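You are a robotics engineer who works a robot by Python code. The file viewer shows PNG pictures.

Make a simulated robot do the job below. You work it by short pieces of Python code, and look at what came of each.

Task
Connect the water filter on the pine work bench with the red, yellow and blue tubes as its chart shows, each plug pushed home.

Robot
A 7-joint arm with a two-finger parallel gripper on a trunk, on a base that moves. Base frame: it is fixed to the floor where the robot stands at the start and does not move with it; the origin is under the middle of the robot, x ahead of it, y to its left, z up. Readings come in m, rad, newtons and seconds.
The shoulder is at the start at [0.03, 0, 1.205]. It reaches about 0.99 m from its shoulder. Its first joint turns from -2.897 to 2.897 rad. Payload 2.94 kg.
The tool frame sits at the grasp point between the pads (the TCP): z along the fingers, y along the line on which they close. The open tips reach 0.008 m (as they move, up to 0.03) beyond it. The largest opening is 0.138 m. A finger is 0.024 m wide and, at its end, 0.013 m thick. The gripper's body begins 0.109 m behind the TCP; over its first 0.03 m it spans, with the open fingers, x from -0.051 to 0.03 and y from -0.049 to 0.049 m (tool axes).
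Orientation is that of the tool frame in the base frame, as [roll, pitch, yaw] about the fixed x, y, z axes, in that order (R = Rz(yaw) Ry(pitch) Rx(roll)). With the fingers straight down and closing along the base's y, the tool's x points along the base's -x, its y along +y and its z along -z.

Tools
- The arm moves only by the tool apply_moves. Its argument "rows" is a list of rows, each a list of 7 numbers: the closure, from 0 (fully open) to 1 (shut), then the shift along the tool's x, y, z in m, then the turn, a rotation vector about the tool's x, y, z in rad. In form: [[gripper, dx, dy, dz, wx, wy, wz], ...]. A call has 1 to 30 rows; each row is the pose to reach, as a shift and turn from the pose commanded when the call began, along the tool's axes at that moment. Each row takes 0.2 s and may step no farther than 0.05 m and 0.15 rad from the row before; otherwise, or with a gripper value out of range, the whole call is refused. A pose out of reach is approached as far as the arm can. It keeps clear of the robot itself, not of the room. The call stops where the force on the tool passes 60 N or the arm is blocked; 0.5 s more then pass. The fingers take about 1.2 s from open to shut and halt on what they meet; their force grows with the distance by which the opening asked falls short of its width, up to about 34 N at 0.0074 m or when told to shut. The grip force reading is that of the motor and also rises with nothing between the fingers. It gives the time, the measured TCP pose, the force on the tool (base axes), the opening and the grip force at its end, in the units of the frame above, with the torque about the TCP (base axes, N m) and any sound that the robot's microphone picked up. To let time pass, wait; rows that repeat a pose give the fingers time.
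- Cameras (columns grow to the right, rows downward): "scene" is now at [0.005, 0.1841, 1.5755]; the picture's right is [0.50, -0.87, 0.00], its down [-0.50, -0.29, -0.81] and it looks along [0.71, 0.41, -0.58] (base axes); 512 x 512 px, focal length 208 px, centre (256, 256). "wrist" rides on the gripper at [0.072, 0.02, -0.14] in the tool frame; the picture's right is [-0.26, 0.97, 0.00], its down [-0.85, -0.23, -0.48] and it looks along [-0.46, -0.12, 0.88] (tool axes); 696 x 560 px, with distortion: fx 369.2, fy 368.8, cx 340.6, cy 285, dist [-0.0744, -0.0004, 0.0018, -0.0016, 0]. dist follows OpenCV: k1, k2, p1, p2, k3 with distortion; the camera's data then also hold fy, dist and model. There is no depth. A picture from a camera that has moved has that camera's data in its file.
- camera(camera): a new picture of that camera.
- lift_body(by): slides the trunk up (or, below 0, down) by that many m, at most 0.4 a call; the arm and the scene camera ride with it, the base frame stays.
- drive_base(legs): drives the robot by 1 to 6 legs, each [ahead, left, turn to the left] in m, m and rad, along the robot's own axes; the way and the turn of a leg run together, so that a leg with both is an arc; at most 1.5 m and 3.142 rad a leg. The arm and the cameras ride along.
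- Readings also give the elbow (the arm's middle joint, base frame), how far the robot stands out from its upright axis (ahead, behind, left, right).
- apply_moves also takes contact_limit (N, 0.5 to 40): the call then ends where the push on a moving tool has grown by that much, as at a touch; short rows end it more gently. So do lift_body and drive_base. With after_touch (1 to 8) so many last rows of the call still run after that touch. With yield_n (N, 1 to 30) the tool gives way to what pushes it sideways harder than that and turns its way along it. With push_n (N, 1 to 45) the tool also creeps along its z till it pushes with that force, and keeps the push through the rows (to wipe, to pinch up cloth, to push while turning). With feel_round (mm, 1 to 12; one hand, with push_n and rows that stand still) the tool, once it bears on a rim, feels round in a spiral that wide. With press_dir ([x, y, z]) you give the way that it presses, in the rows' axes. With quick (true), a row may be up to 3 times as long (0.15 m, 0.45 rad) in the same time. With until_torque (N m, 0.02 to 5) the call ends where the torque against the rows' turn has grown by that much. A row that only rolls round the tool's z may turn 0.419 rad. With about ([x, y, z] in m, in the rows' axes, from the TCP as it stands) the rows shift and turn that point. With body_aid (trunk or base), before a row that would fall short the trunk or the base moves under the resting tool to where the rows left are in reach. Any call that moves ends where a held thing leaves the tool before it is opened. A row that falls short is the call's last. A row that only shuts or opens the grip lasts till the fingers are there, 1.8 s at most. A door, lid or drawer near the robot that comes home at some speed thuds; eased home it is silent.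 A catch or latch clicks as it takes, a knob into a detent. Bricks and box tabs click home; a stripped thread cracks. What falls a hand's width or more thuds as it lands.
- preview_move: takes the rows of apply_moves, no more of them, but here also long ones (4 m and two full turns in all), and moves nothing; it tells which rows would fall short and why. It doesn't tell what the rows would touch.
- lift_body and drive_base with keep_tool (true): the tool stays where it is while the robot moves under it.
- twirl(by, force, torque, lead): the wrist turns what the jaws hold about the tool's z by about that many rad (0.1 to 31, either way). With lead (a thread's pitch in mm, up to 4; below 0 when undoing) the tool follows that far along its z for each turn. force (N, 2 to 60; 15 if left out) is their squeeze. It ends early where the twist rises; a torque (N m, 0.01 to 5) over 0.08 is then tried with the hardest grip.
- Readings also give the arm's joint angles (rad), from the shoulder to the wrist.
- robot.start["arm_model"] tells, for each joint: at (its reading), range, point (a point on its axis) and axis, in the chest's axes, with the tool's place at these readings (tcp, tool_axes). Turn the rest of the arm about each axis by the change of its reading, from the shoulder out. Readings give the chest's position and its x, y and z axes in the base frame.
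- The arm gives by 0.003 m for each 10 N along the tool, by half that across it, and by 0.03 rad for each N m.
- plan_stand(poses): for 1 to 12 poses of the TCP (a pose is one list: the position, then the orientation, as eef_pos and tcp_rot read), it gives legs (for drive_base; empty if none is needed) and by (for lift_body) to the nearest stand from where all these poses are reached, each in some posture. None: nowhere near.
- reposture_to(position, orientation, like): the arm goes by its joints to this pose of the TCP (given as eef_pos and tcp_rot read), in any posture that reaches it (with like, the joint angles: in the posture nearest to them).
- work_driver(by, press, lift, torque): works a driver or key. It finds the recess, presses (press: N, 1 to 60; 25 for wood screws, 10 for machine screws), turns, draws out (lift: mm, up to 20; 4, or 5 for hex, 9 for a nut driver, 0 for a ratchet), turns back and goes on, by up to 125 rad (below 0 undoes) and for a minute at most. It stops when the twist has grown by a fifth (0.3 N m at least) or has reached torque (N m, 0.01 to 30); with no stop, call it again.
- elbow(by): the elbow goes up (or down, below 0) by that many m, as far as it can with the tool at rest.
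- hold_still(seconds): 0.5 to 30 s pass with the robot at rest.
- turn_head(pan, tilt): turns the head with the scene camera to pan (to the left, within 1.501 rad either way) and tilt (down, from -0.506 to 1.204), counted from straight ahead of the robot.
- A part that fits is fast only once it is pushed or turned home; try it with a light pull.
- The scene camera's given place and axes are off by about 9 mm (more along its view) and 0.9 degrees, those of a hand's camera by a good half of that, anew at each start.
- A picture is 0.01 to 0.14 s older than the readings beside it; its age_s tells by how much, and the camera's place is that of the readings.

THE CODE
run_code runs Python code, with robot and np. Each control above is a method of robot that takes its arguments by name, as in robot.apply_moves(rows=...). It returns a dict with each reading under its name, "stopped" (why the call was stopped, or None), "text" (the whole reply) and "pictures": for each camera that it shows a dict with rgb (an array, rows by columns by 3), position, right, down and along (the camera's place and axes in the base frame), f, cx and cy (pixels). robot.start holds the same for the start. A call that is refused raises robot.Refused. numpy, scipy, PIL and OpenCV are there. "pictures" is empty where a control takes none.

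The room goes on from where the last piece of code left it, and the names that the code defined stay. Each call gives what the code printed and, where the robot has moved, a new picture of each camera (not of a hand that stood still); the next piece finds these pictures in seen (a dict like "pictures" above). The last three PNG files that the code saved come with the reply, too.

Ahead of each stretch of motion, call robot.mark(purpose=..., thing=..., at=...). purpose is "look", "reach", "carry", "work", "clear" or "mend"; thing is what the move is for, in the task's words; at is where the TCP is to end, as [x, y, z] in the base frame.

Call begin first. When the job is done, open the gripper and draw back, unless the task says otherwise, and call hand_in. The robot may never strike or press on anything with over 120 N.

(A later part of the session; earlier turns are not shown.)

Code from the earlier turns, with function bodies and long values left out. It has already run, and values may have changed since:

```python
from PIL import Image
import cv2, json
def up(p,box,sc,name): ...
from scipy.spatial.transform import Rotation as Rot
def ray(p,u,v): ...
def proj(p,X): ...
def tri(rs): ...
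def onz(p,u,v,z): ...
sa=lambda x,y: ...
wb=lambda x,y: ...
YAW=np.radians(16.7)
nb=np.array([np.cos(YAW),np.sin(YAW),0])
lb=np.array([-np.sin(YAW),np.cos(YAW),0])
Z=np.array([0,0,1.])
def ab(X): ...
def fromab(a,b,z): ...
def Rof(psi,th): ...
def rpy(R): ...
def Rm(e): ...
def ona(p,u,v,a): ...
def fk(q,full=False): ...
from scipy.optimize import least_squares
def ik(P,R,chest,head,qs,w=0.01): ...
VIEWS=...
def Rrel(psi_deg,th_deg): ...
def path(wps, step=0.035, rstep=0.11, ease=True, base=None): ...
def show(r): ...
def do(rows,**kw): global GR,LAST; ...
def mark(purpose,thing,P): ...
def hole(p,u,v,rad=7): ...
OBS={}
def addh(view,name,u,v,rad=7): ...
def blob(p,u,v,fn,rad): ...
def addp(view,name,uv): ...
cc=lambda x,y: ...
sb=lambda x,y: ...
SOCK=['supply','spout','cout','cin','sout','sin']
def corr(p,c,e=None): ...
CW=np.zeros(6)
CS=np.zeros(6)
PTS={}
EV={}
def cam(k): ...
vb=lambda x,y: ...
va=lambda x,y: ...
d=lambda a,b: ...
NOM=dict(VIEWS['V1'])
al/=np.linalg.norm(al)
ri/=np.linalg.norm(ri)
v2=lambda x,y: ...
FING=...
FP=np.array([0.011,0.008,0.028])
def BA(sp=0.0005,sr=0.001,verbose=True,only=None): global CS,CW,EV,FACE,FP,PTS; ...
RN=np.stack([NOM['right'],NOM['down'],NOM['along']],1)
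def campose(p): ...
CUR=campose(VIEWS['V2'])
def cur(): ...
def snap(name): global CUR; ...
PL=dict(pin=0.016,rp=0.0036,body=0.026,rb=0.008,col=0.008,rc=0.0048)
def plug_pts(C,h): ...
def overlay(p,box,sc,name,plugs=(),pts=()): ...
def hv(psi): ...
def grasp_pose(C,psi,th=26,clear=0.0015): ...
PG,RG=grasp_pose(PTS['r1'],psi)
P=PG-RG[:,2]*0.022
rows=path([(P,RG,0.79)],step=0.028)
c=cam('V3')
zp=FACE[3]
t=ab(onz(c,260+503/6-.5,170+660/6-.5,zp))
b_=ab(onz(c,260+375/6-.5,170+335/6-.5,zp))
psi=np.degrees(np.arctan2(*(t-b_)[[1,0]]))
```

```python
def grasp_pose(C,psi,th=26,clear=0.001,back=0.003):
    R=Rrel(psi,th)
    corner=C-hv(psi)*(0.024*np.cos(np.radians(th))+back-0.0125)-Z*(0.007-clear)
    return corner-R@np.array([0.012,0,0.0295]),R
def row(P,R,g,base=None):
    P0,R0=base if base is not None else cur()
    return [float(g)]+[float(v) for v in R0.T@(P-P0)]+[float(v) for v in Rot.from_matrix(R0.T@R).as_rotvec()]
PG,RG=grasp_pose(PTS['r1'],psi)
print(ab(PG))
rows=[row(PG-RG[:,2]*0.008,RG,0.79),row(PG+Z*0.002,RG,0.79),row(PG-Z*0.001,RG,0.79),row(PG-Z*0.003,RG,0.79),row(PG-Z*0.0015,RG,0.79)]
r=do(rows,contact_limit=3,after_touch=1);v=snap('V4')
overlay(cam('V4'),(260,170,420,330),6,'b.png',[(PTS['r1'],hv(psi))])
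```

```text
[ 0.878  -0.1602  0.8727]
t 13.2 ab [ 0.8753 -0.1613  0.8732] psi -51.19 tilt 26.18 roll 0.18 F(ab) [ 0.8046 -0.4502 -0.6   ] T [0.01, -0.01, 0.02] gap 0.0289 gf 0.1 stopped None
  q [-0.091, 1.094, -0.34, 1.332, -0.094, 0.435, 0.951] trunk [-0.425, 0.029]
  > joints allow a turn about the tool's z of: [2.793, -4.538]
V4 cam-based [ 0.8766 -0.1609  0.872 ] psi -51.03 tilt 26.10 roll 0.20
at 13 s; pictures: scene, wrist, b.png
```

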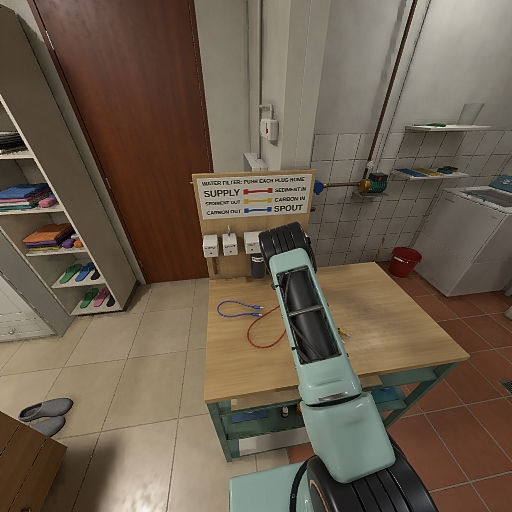

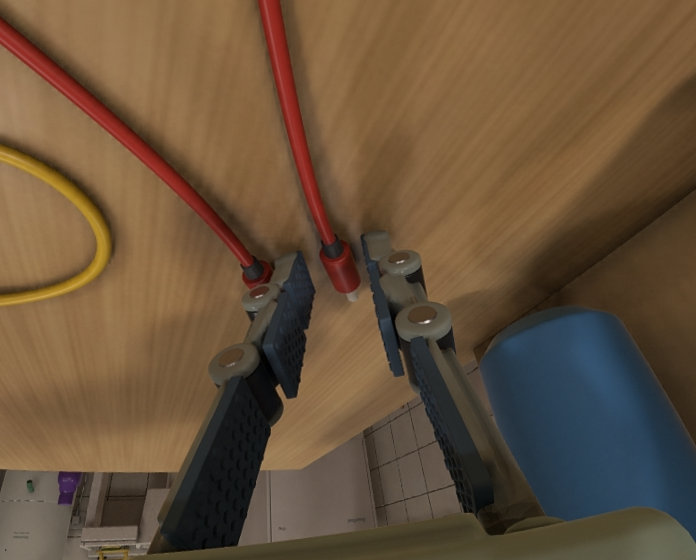

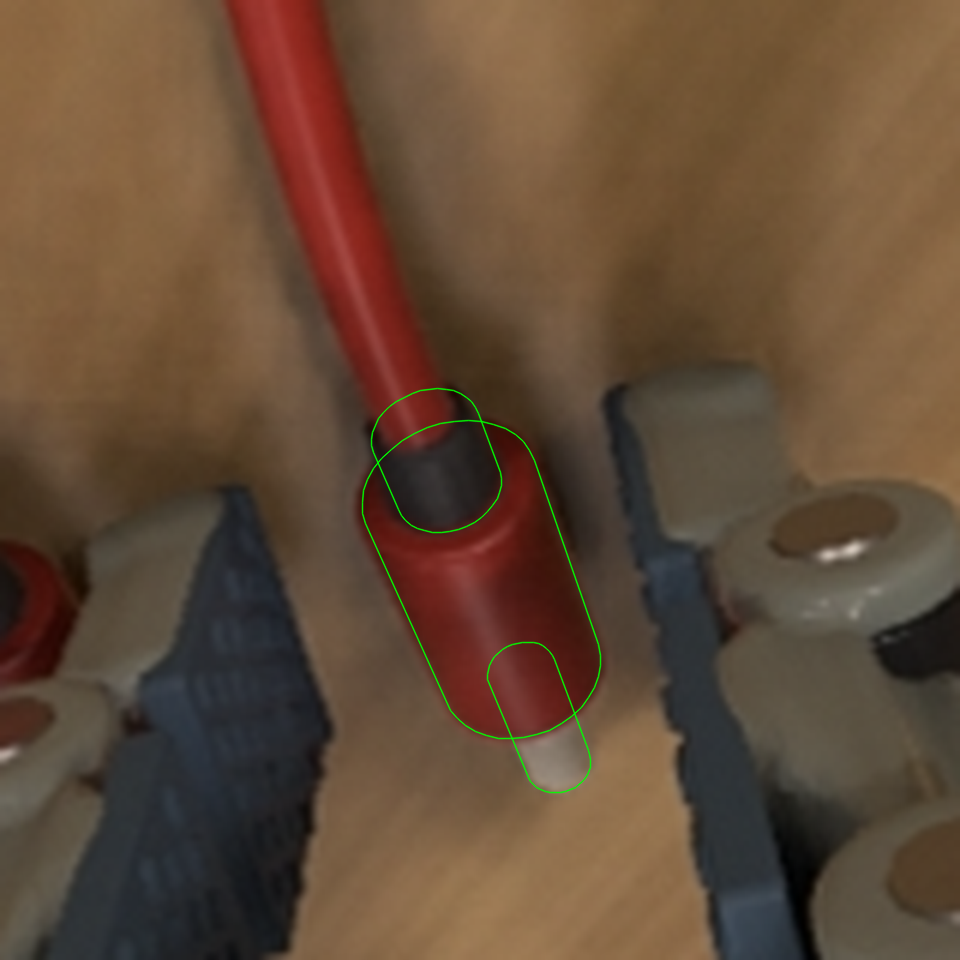

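```python
P,R=cur();print(R.T@(PTS['r1']-P))
dy=(R.T@(PTS['r1']-P))[1]
rows=[[0.86,0,float(dy),0,0,0,0],[1.0,0,float(dy),0,0,0,0]]
r=do(rows);v=snap('V5')
overlay(cam('V5'),(260,170,420,330),6,'b.png',[(PTS['r1'],hv(psi))])
```

```text
[-0.002   0.0015  0.0289]
t 13.9 ab [ 0.8772 -0.1601  0.8716] psi -51.11 tilt 25.78 roll -0.24 F(ab) [-0.364  -0.5172  0.6   ] T [-0.02, 0.02, -0.02] gap 0.0148 gf 33.6 stopped None
  q [-0.087, 1.1, -0.337, 1.314, -0.094, 0.456, 0.946] trunk [-0.425, 0.029]
  > joints allow a turn about the tool's z of: [2.793, -4.538]
V5 cam-based [ 0.8789 -0.1593  0.8719] psi -51.05 tilt 25.86 roll -0.17
at 14 s; pictures: scene, wrist, b.png
```

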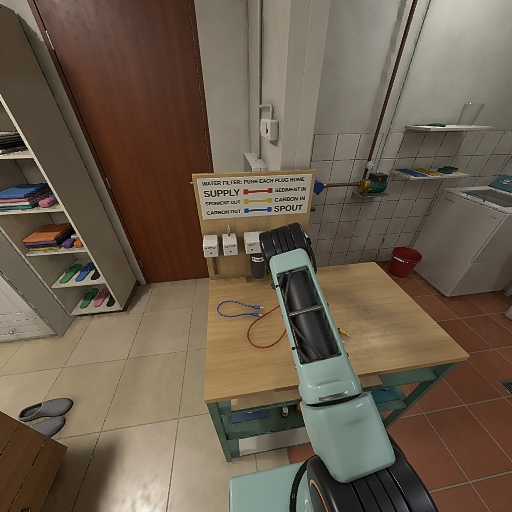

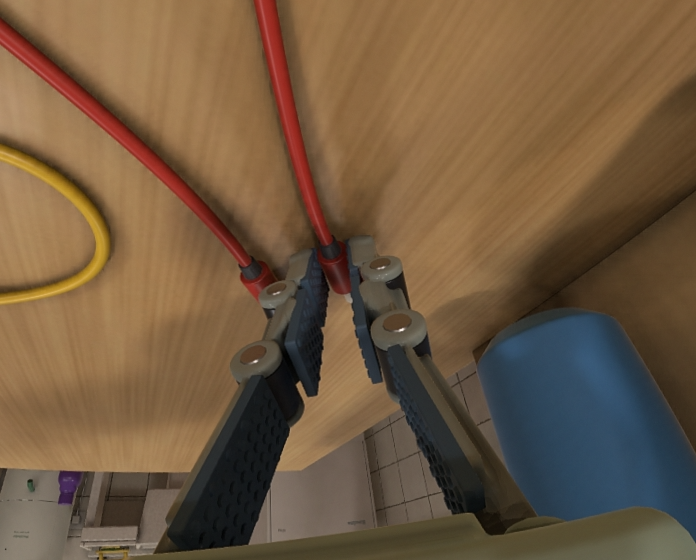

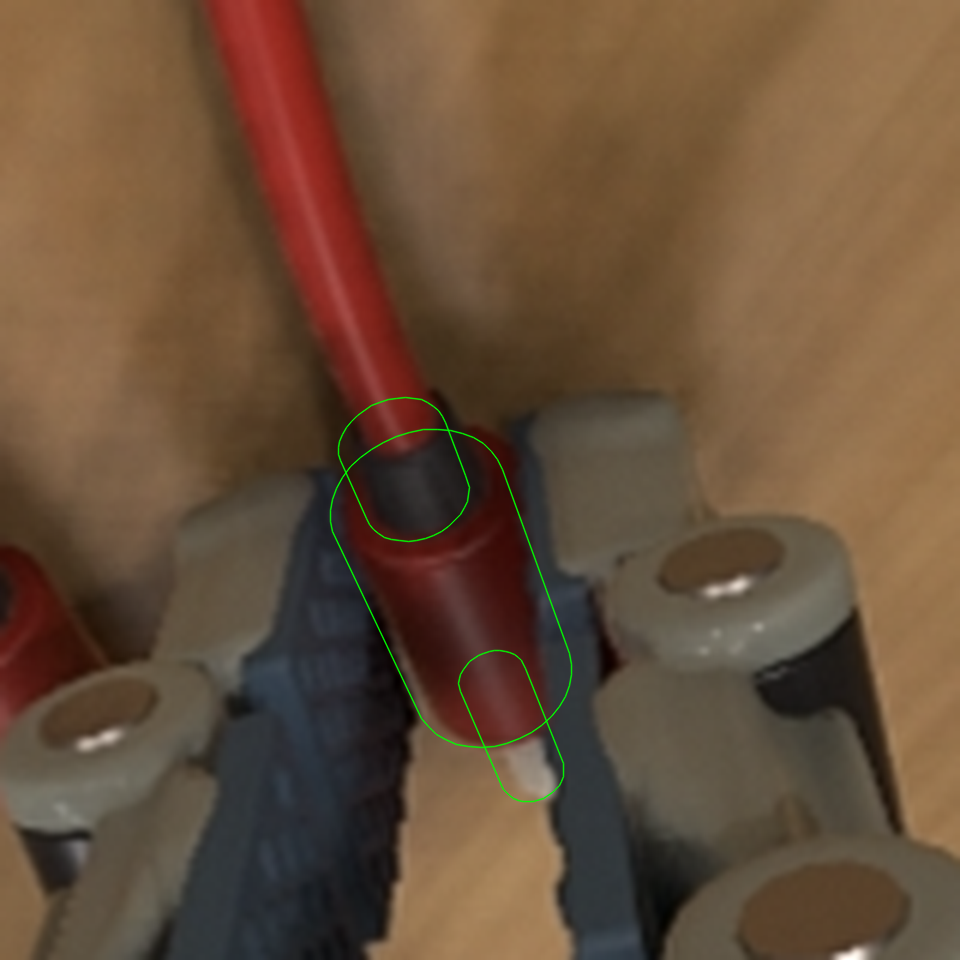

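```python
P,R=cur()
CT=R.T@(PTS['r1']-P);CT[1]=0;HT=R.T@hv(psi);HT[1]=0;HT/=np.linalg.norm(HT);print(CT,HT)
TIPL=0.028
def pose_for_tip(X,R): return X-R@(CT+HT*TIPL)
NC=corr(NOM,CW)
for dd in (0.02,0.035):
  for dy in (0,-0.005,-0.008): print(dd,dy,proj(NC,CT+HT*(TIPL+dd)+[0,dy,0]))
RI=Rrel(0,26)
Pp=pose_for_tip(PTS['supply']-nb*0.035+lb*0.006,RI);print(ab(Pp))
wps=[(fromab(0.865,-0.145,0.95),Rrel(-46,26),1.0),(fromab(0.84,0.0,1.07),Rrel(-22,26),1.0),(fromab(0.85,0.17,1.097),Rrel(-3,26),1.0),(Pp,RI,1.0)]
rows=path(wps,step=0.032)
print(len(rows),robot.preview_move(rows=rows)['text'])
mark('carry','red tube plug to SUPPLY',Pp)
r=do(rows);v=snap('V6')
overlay(cam('V6'),(270,220,420,380),6,'b.png',[(v['P']+v['R']@CT,v['R']@HT)],[PTS['supply']])
```

```text
[-0.002   0.      0.0287] [-0.8998  0.      0.4362]
0.02 0 [[357.3618 315.6223]]
0.02 -0.005 [[349.2397 317.4838]]
0.02 -0.008 [[344.3871 318.595 ]]
0.035 0 [[362.1554 327.3129]]
0.035 -0.005 [[354.4429 329.0486]]
0.035 -0.008 [[349.8336 330.0846]]
[0.8744 0.2176 1.0943]
17 every row is in reach
t 17.9 ab [0.8724 0.2165 1.0951] psi -0.00 tilt 26.30 roll -0.13 F(ab) [-0.6034  0.0766  0.4   ] T [0.03, -0.04, 0.01] gap 0.0148 gf 33.9 stopped None
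  q [-0.403, 0.686, -0.038, 1.34, -0.227, 0.698, 0.524] trunk [-0.425, 0.029]
  > joints allow a turn about the tool's z of: [3.142, -4.014]
V6 cam-based [0.8723 0.2176 1.0936] psi 0.06 tilt 26.34 roll -0.22
at 18 s; pictures: scene, wrist, b.png
```

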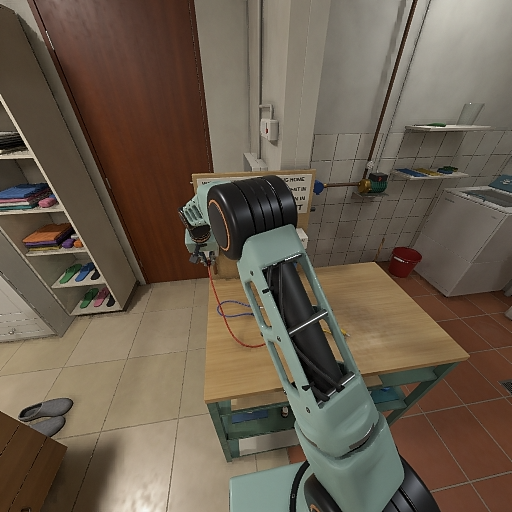

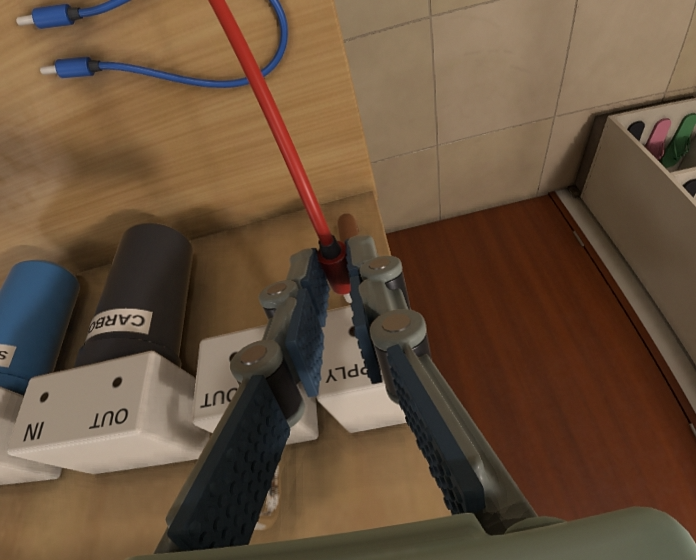

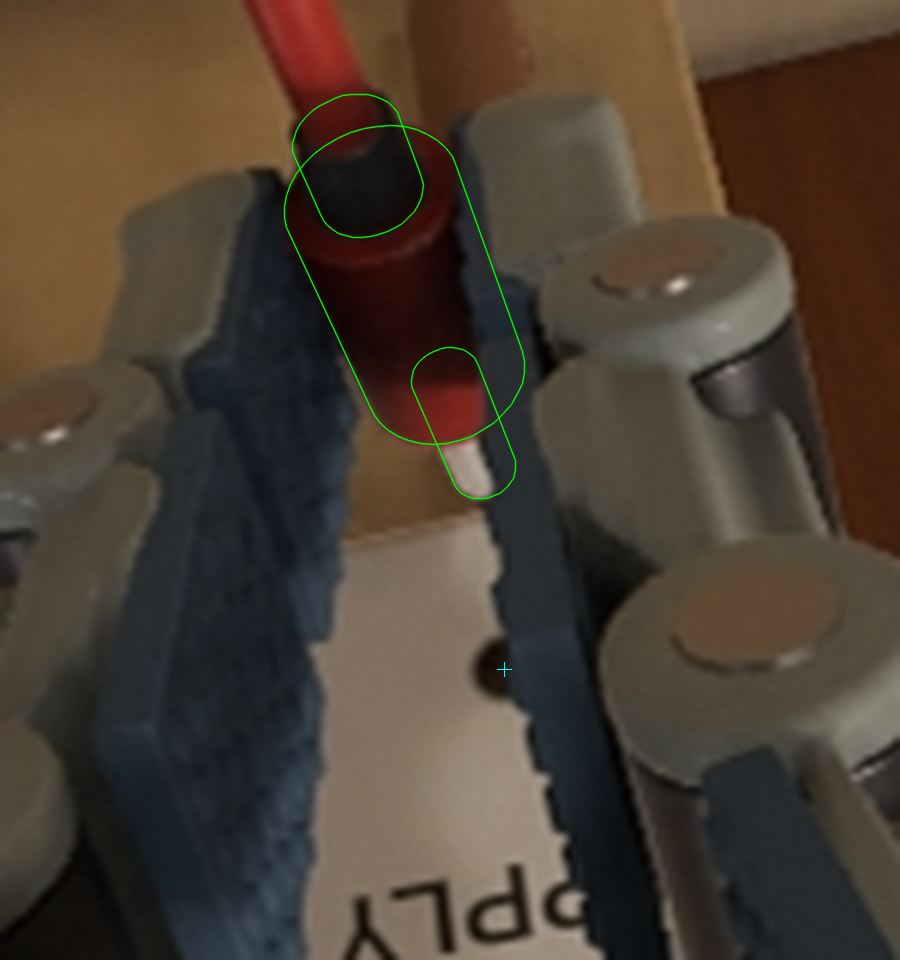

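```python
addh('V6','cin',44,397,9);addh('V6','cout',117,381,9);addp('V6','supply',(270+506/6-.5,220+669/6-.5))
BA(only=SOCK)
def tip_now():
    P,R=cur();return P+R@(CT+HT*TIPL),R@HT
RI=Rrel(0,np.degrees(np.arcsin(HT[2])))
Pp=pose_for_tip(PTS['supply']-nb*0.006,RI)
rows=path([(Pp,RI,1.0)],step=0.015)
mark('work','red tube plug into SUPPLY',pose_for_tip(PTS['supply']+nb*0.0155,RI))
r=do(rows);v=snap('V7')
t,h=tip_now();print('tip-socket',ab(t-PTS['supply'])*1000,ab(h))
overlay(cam('V7'),(270,220,420,380),6,'b.png',[(v['P']+v['R']@CT,v['R']@HT)],[PTS['supply']])
```

```text
V6 cin [ 43.79   396.7944] 8.4
V6 cout [116.7228 381.8688] 9.4
cost 14.073031240170465 205 CW [ 0.0038 -0.0049  0.0035  0.0015 -0.      0.0004] sd [0.0004 0.0006 0.0009 0.0018 0.0016 0.0016] CS [-0.0041  0.0004  0.003  -0.0002 -0.0046  0.0031]
face [ 0.9532 -0.0014  1.0689  0.8469] [0.0011 0.0036 0.0011 0.002 ] FP [0.0118 0.0072 0.0281]
sin [ 0.9535 -0.1905  1.0688] {'V1': [0.1, -0.1], 'W1': [-0.1, 0.1], 'S1': [-0.0, -0.1], 'S0': [0.1, -0.1]}
sout [ 0.9534 -0.1222  1.0689] {'V1': [0.0, -0.1], 'W1': [-0.1, 0.1], 'S1': [-0.1, -0.0], 'S0': [-0.1, -0.1]}
cin [ 0.9533 -0.0327  1.0689] {'V1': [0.0, 0.0], 'W1': [-0.0, 0.0], 'S1': [0.1, 0.0], 'S0': [0.0, -0.1], 'V6': [-0.0, -0.0]}
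cout [0.9533 0.0355 1.0689] {'V1': [0.0, 0.1], 'W1': [0.1, 0.1], 'W0': [-0.1, -0.7], 'S1': [-0.1, 0.2], 'S0': [-0.1, -0.0], 'V6': [-0.0, 0.1]}
spout [0.953  0.1286 1.0688] {'V1': [-0.1, -0.1], 'W1': [0.1, -0.0], 'W0': [0.1, 0.2], 'S1': [0.1, 0.1]}
supply [0.9529 0.2115 1.0688] {'W1': [-0.0, -0.0], 'W0': [0.0, 0.2], 'S1': [0.1, 0.1], 'V6': [0.0, -0.1]}
t 19.3 ab [0.9057 0.2118 1.0952] psi -0.14 tilt 25.84 roll 0.29 F(ab) [0.3065 0.3257 1.1   ] T [0.0, 0.03, -0.04] gap 0.0148 gf 33.8 stopped None
  q [-0.353, 0.775, -0.012, 1.176, -0.199, 0.771, 0.464] trunk [-0.425, 0.029]
  > joints allow a turn about the tool's z of: [3.142, -3.84]
V7 cam-based [0.9057 0.2126 1.0956] psi 0.02 tilt 25.88 roll 0.24
tip-socket [-4.8821  1.2401  1.8415] [1.     0.0003 0.0002]
at 19 s; pictures: scene, wrist, b.png
```

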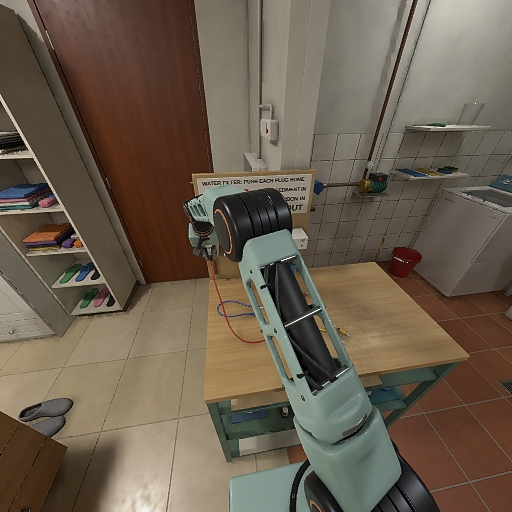

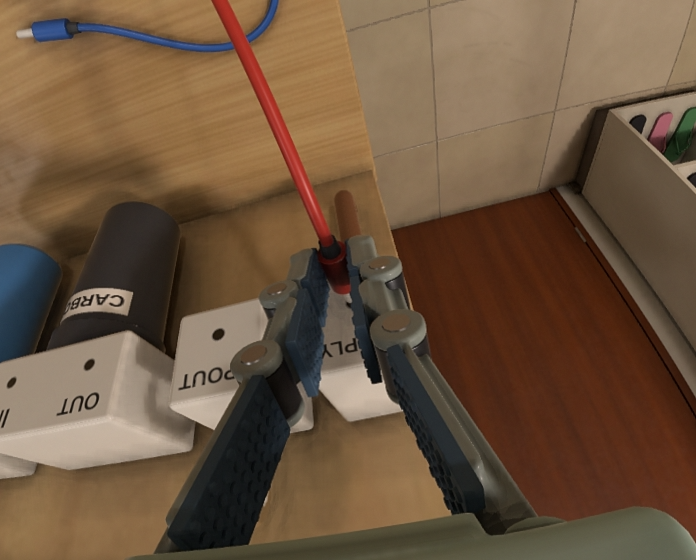

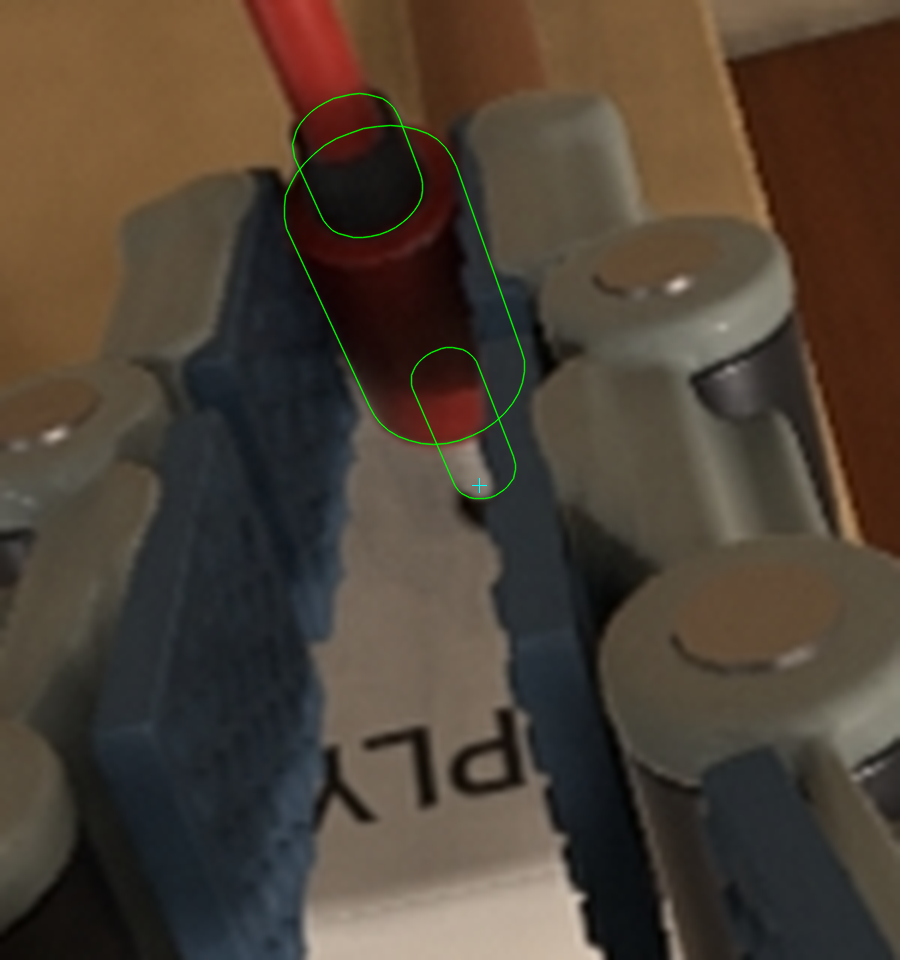

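```python
addh('V7','spout',218,334,11);addh('V7','cout',90,364,10);addh('V7','cin',11,383,8)
print({n:proj(cam('V7'),PTS[n])[0]-OBS[n]['V7'] for n in('spout','cout','cin')})
BA(sp=0.0008,sr=0.0015,only=SOCK)
for k,e in EV.items(): print(k,e*1000)
def toolpose(k):
    c=cam(k);n=corr(NOM,CW)
    Rc=np.stack([c['right'],c['down'],c['along']],1);Rn=np.stack([n['right'],n['down'],n['along']],1)
    R=Rc@Rn.T;return c['position']-R@n['position'],R
CUR=toolpose('V7')
t,h=tip_now();print('tip-socket',ab(t-PTS['supply'])*1000,ab(h))
def ring(X,r_=0.0036):
    t=np.linspace(0,2*np.pi,24)[:,None];return X+r_*(np.cos(t)*lb+np.sin(t)*Z)
def ov2(k,sock,name='b.png',box=(300,230,390,340),sc=9):
    P,R=toolpose(k);overlay(cam(k),box,sc,name,[(P+R@CT,R@HT)],[PTS[sock]])
    im=np.array(Image.open(name));cv2.polylines(im,[np.round((proj(cam(k),ring(PTS[sock]))+.5-np.array(box[:2]))*sc).astype(np.int32)],True,(0,255,255),1,cv2.LINE_AA);Image.fromarray(im).save(name)
ov2('V7','supply');ov2('V7','spout','a.png',(195,310,245,360),14)
```

```text
V7 spout [217.9485 334.0096] 11.5
V7 cout [ 88.8633 364.2502] 10.1
V7 cin [ 11.1667 382.2653] 8.9
{'spout': array([-2.5139, -1.8589]), 'cout': array([-1.8148, -1.5655]), 'cin': array([-1.4942, -1.5794])}
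cost 14.134702242993452 217 CW [ 0.0036 -0.0049  0.0034  0.0012  0.0012  0.001 ] sd [0.0004 0.0007 0.001  0.0023 0.0019 0.0018] CS [-0.0037  0.0004  0.0035  0.0003 -0.0051  0.0041]
face [0.9536 0.0005 1.0691 0.8476] [0.0013 0.0038 0.0013 0.0024] FP [0.0118 0.0071 0.028 ]
sin [ 0.9535 -0.1902  1.0691] {'V1': [0.1, -0.1], 'W1': [-0.1, 0.1], 'S1': [0.0, -0.1], 'S0': [0.1, -0.1]}
sout [ 0.9536 -0.122   1.0691] {'V1': [0.0, -0.1], 'W1': [-0.1, 0.1], 'S1': [-0.1, -0.0], 'S0': [-0.1, -0.1]}
cin [ 0.9536 -0.0326  1.0691] {'V1': [0.0, 0.0], 'W1': [-0.0, 0.0], 'S1': [0.1, 0.0], 'S0': [0.0, -0.1], 'V6': [-0.0, -0.0], 'V7': [0.0, -0.0]}
cout [0.9537 0.0356 1.0691] {'V1': [-0.0, 0.1], 'W1': [0.1, 0.0], 'W0': [-0.2, -0.7], 'S1': [-0.1, 0.2], 'S0': [-0.1, 0.0], 'V6': [0.0, 0.1], 'V7': [0.0, 0.0]}
spout [0.9537 0.1289 1.0691] {'V1': [-0.0, -0.0], 'W1': [0.2, -0.0], 'W0': [0.2, 0.2], 'S1': [0.0, 0.1], 'V7': [-0.1, -0.1]}
supply [0.9537 0.2117 1.069 ] {'W1': [-0.0, -0.1], 'W0': [0.0, 0.2], 'S1': [0.1, 0.1], 'V6': [0.0, -0.0]}
S0 [-0.6745 -0.0678 -0.7419  0.8601 -0.6418  0.5857]
S1 [-0.0051  0.0099  0.0901 -0.0481 -0.053   0.0384]
V1 [ 0.0906 -0.157   0.2609  0.4777  0.1523 -0.2521]
V2 [ 0.4935 -0.4162 -0.0593  0.4021  0.4522  0.1288]
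V3 [ 0.0449  0.3609  0.0341 -0.2517  0.0323 -0.0022]
V6 [ 0.1641  0.2214 -0.2502 -0.2679 -0.0794 -0.0627]
V7 [-0.818  -0.5596 -0.0096  0.4416 -0.4072  0.1367]
W0 [-0.2944  2.3391  0.0916  3.0697  1.0442 -0.6685]
W1 [ 0.1033 -0.0338 -0.451  -0.7667 -0.2978  0.6098]
tip-socket [-6.2086  0.3629  1.0469] [ 1.     -0.     -0.0003]
at 19 s; pictures: b.png, a.png
```

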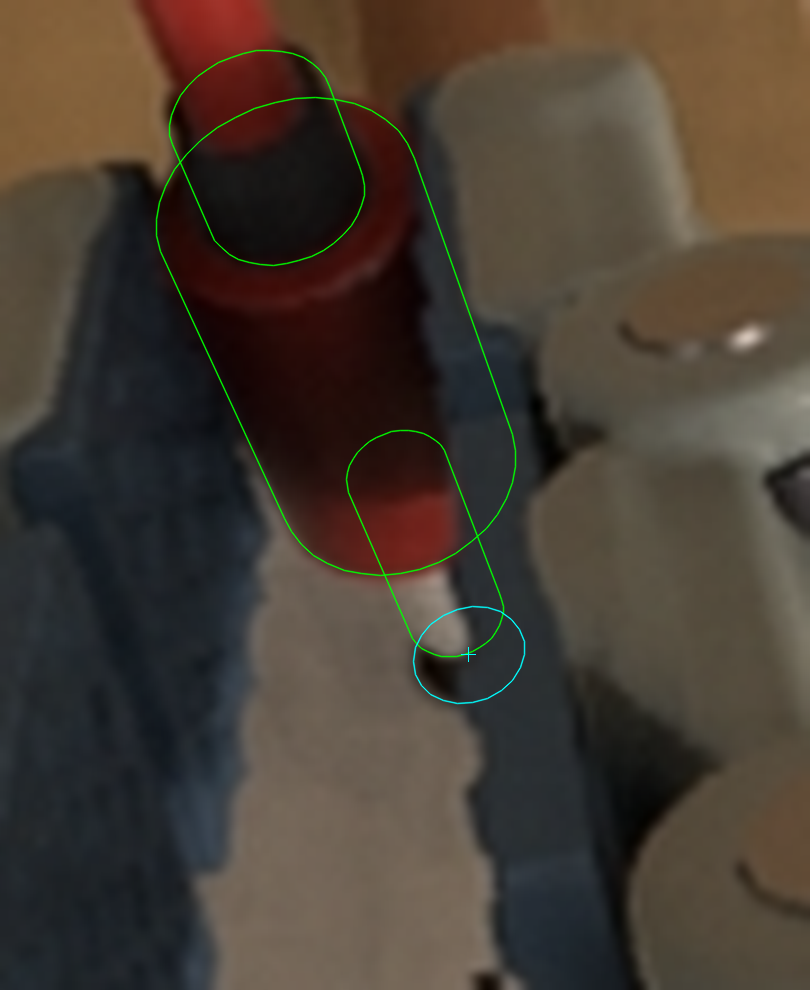

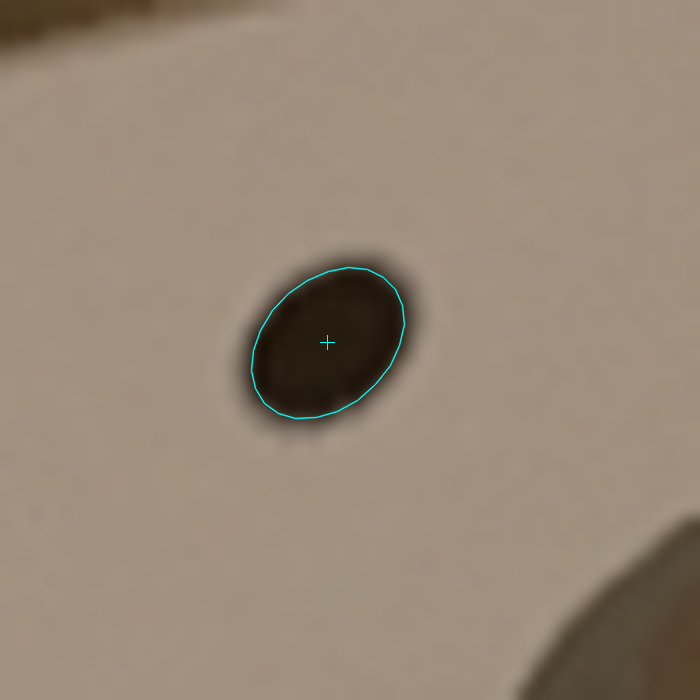

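```python
def ins_rows(sock,depths,R):
    return [row(pose_for_tip(PTS[sock]+nb*d,R),R,1.0) for d in depths]
P,R=cur()
rows=ins_rows('supply',[-0.004,-0.002,0.0,0.002,0.005,0.008,0.011,0.014,0.017],R)
r=do(rows,contact_limit=7);v=snap('V8')
t,h=tip_now();print('tip-socket',ab(t-PTS['supply'])*1000,ab(h))
ov2('V8','supply')
```

```text
t 21.5 ab [0.9206 0.2102 1.0941] psi -0.22 tilt 26.07 roll 0.24 F(ab) [ 0.68   -0.5172  1.4   ] T [0.03, -0.1, -0.02] gap 0.0148 gf 33.4 stopped stopped in row 9: the force on the tool changed by as much as was asked; the commanded pose now lies on the row's line, as far along as the tool got
  q [-0.342, 0.82, -0.009, 1.096, -0.194, 0.805, 0.449] trunk [-0.425, 0.029]
  > joints allow a turn about the tool's z of: [2.967, -3.84]
  > stopped in row 9: the force on the tool changed by as much as was asked; the commanded pose now lies on the row's line, as far along as the tool got
V8 cam-based [0.9202 0.2125 1.0932] psi -0.19 tilt 25.91 roll 0.17
tip-socket [ 8.9232  0.7691 -0.7007] [ 1.     -0.0033  0.0009]
at 22 s; pictures: scene, wrist, b.png
```

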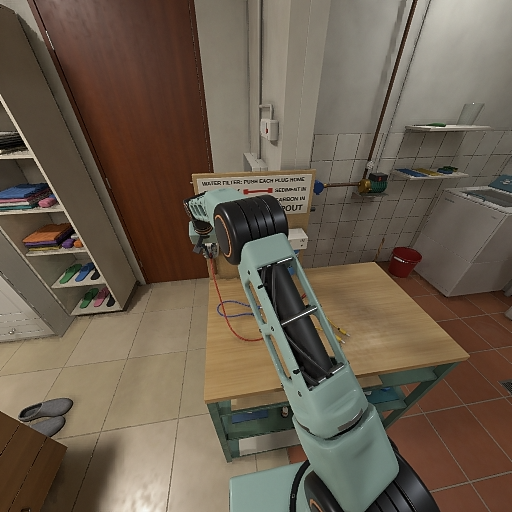

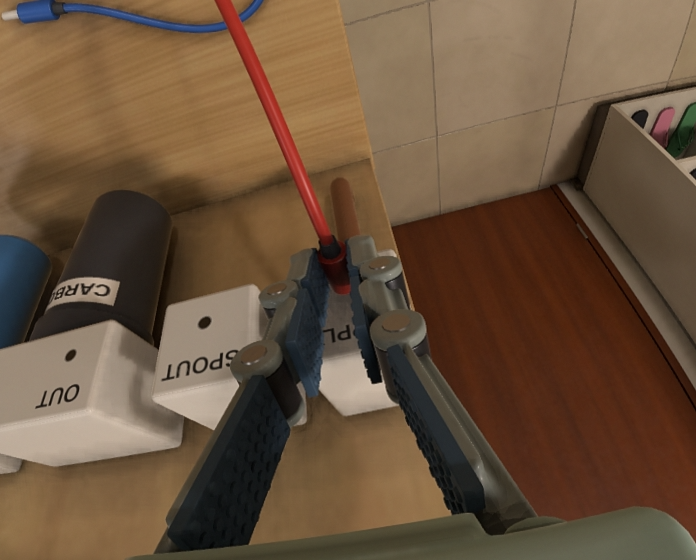

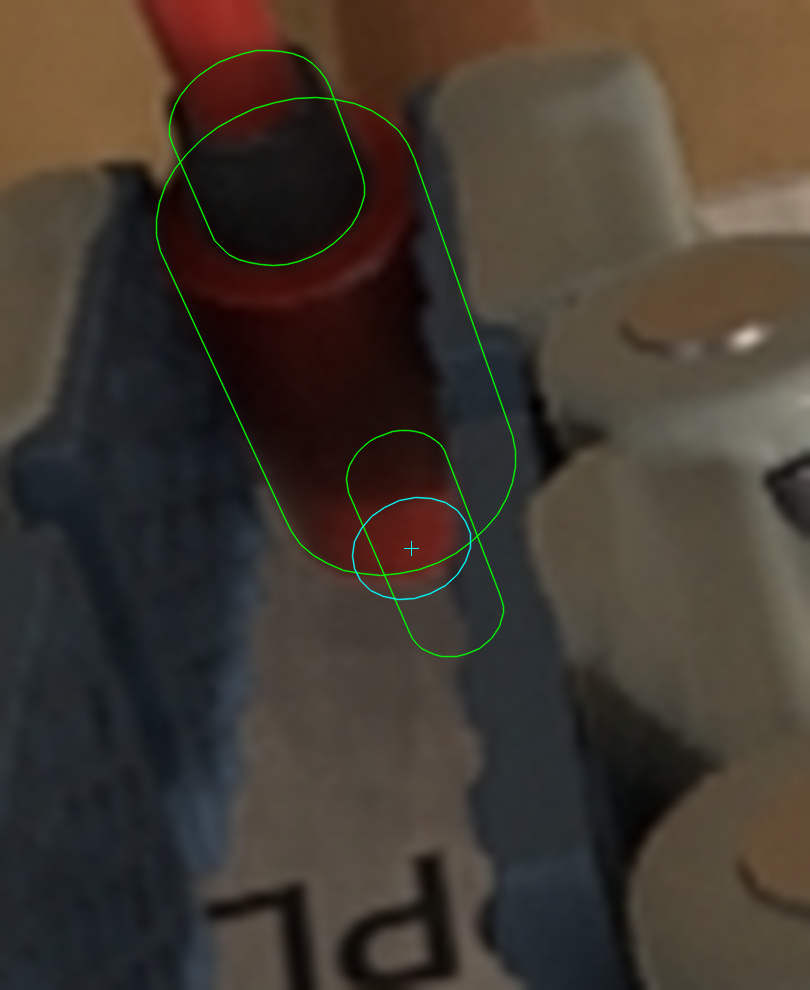

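```python
def along_rows(ds,g=1.0):
    P,R=cur();d=R.T@nb
    return [[g]+[float(x) for x in d*k]+[0,0,0] for k in ds]
r=do(along_rows([0.002,0.004,0.006,0.008,0.010,0.012]),contact_limit=26);v=snap('V9')
t,h=tip_now();print('tip-socket',ab(t-PTS['supply'])*1000,ab(h))
ov2('V9','supply')
```

```text
t 23.0 ab [0.9239 0.2101 1.0951] psi -0.18 tilt 24.92 roll 0.08 F(ab) [-12.1548  -1.8868   1.    ] T [-0.14, 0.33, -0.07] gap 0.0148 gf 34.4 stopped None
  q [-0.335, 0.859, 0.0, 1.021, -0.183, 0.859, 0.431] trunk [-0.425, 0.029]
  > joints allow a turn about the tool's z of: [2.967, -3.84]
  > heard: snap
V9 cam-based [0.9259 0.2133 1.0939] psi -0.16 tilt 24.80 roll 0.02
tip-socket [14.167   1.4933 -0.9045] [ 0.9998 -0.0028 -0.0185]
at 23 s; pictures: scene, wrist, b.png
```

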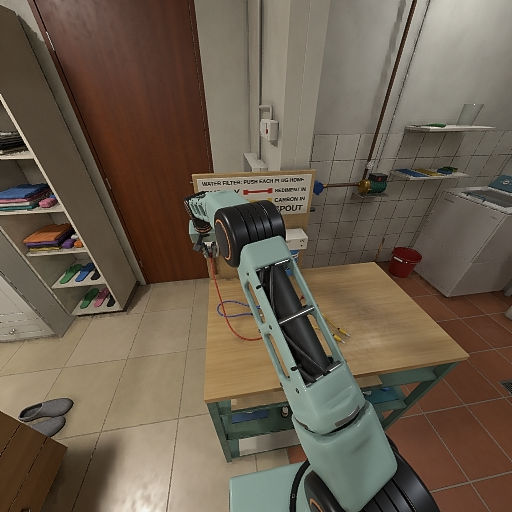

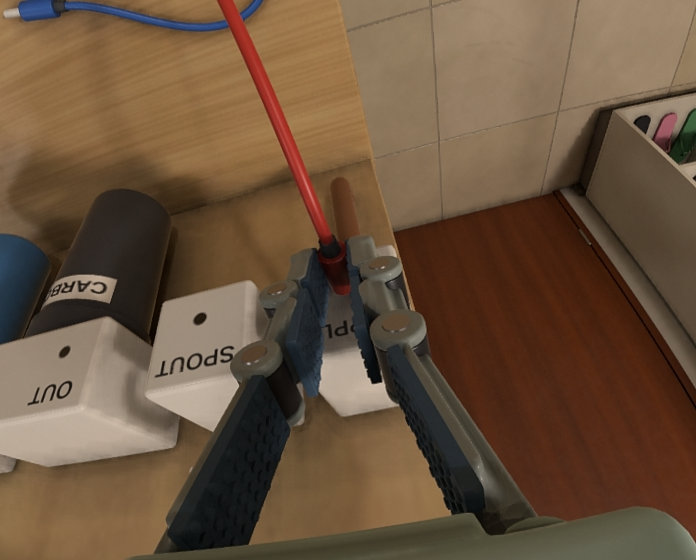

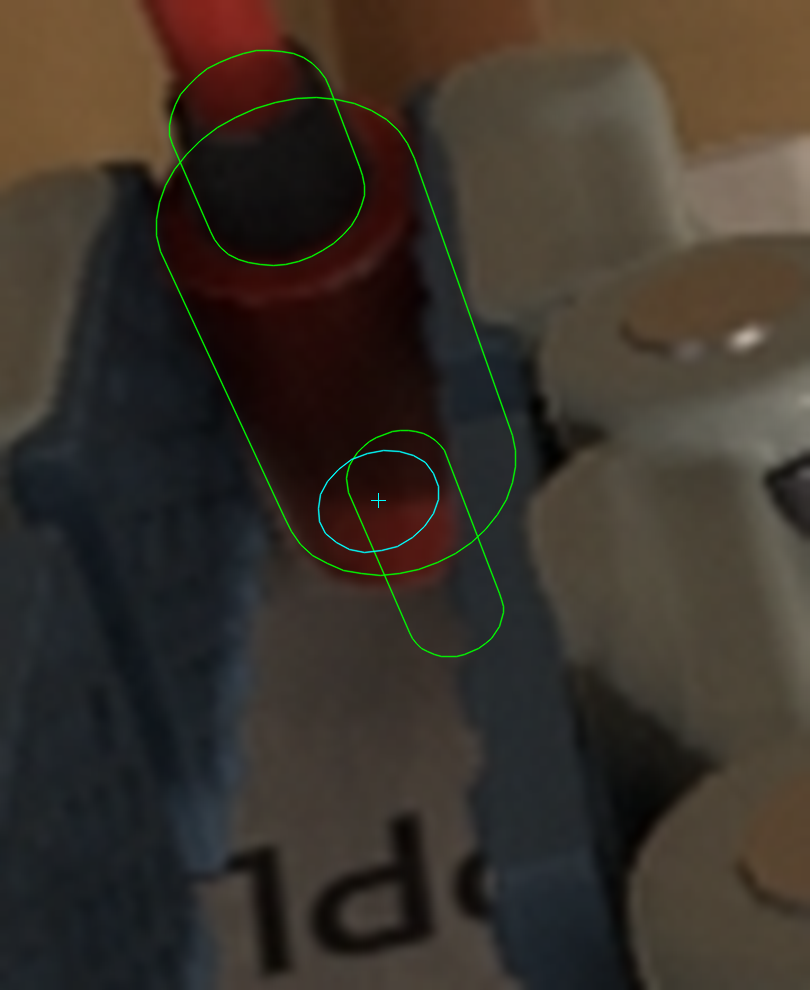

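```python
def relcam(k,names,rad=11):
    # refine this view's pose on the holes it shows
    for n in names:
        u,v_=proj(cam(k),PTS[n])[0];c,d=hole(VIEWS[k],u,v_,rad);OBS[n][k]=c;print(k,n,'off',c-[u,v_],round(d,1))
    def f(e):
        p=corr(VIEWS[k],CW,e)
        return np.r_[e[:3]/0.0009,e[3:]/0.0015,np.concatenate([(proj(p,PTS[n])[0]-OBS[n][k])/0.3 for n in names])]
    EV[k]=least_squares(f,np.zeros(6),x_scale=0.001).x
def tipk(k,sock):
    P,R=toolpose(k);print(k,'tip-socket',ab(P+R@(CT+HT*TIPL)-PTS[sock])*1000)
for k in('V8','V9'): relcam(k,['spout','cout']);tipk(k,'supply')
r=do(along_rows([-0.004,-0.007,-0.0095,-0.0095,-0.0095]));v=snap('V10');relcam('V10',['spout','cout']);tipk('V10','supply')
```

```text
V8 spout off [ 0.3314 -2.5826] 12.0
V8 cout off [ 0.1247 -2.4862] 10.4
V8 tip-socket [9.6745 0.2685 0.3923]
V9 spout off [ 1.8135 -1.7908] 12.0
V9 cout off [ 1.6115 -1.7908] 10.4
V9 tip-socket [14.2976  0.4588 -0.1099]
t 24.2 ab [0.9234 0.2098 1.0947] psi -0.11 tilt 26.01 roll 0.34 F(ab) [ 5.1531  1.1685 -0.9   ] T [0.04, 0.0, 0.06] gap 0.0148 gf 33.6 stopped None
  q [-0.339, 0.831, -0.005, 1.073, -0.19, 0.812, 0.442] trunk [-0.425, 0.029]
  > mean force: [3.18, 2.69, -0.9]
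  > joints allow a turn about the tool's z of: [2.967, -3.84]
V10 cam-based [0.9247 0.2118 1.0932] psi -0.08 tilt 25.95 roll 0.38
V10 spout off [-0.7333 -2.4601] 12.2
V10 cout off [-0.6465 -2.693 ] 10.4
V10 tip-socket [14.2156  0.3927  0.5074]
at 24 s; pictures: scene, wrist
```

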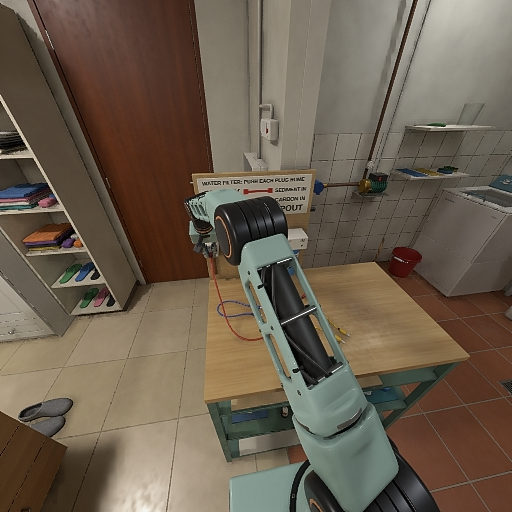

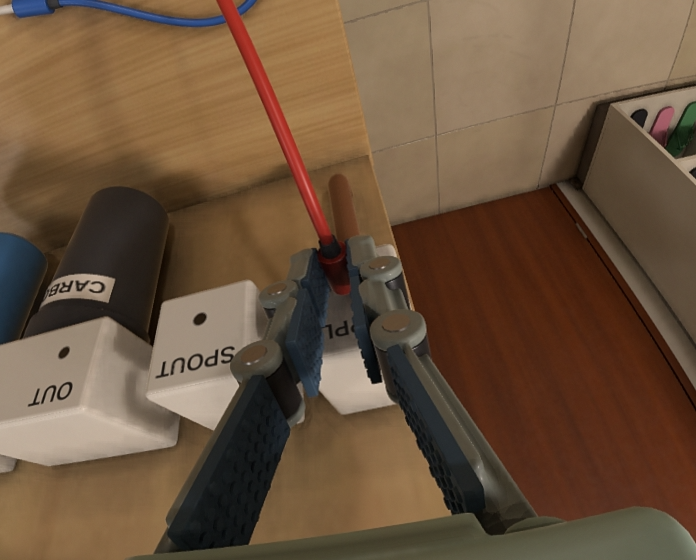

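```python
P,R=cur()
Pc=P-R[:,2]*0.045
mark('clear','red tube plug in SUPPLY',Pc)
d=R.T@nb*0.002
r=do([[0.76,*map(float,d),0,0,0],[0.76,*map(float,d+[0,0,-0.012]),0,0,0],[0.76,*map(float,d+[0,0,-0.045]),0,0,0]]);v=snap('V11')
Pw=fromab(0.79,-0.10,1.06)
rows=path([(fromab(0.84,0.12,1.145),Rrel(-12,26),0.74),(Pw,Rrel(-35,26),0.72)])
mark('reach','other plug of the red tube',Pw)
r=do(rows);v=snap('V12')
up(VIEWS['V11'],(200,180,450,380),4,'a.png')
```

```text
t 25.4 ab [0.9028 0.2105 1.1355] psi -0.12 tilt 25.78 roll -0.03 F(ab) [ 0.5076 -0.0479 -0.2   ] T [-0.02, 0.01, 0.0] gap 0.0321 gf 0.1 stopped None
  q [-0.351, 0.737, -0.007, 1.129, -0.19, 0.859, 0.443] trunk [-0.425, 0.029]
  > joints allow a turn about the tool's z of: [2.967, -3.84]
V11 cam-based [0.9038 0.2121 1.1332] psi 0.01 tilt 25.80 roll 0.04
t 28.3 ab [ 0.7903 -0.1024  1.0623] psi -35.40 tilt 25.96 roll -0.08 F(ab) [-0.3736 -0.2011 -1.    ] T [0.0, -0.01, 0.0] gap 0.0376 gf 0.0 stopped None
  q [-0.157, 0.496, -0.29, 1.801, -0.204, 0.478, 0.709] trunk [-0.425, 0.029]
  > joints allow a turn about the tool's z of: [3.316, -4.363]
V12 cam-based [ 0.7907 -0.1013  1.063 ] psi -35.25 tilt 26.05 roll 0.07
at 28 s; pictures: scene, wrist, a.png
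```

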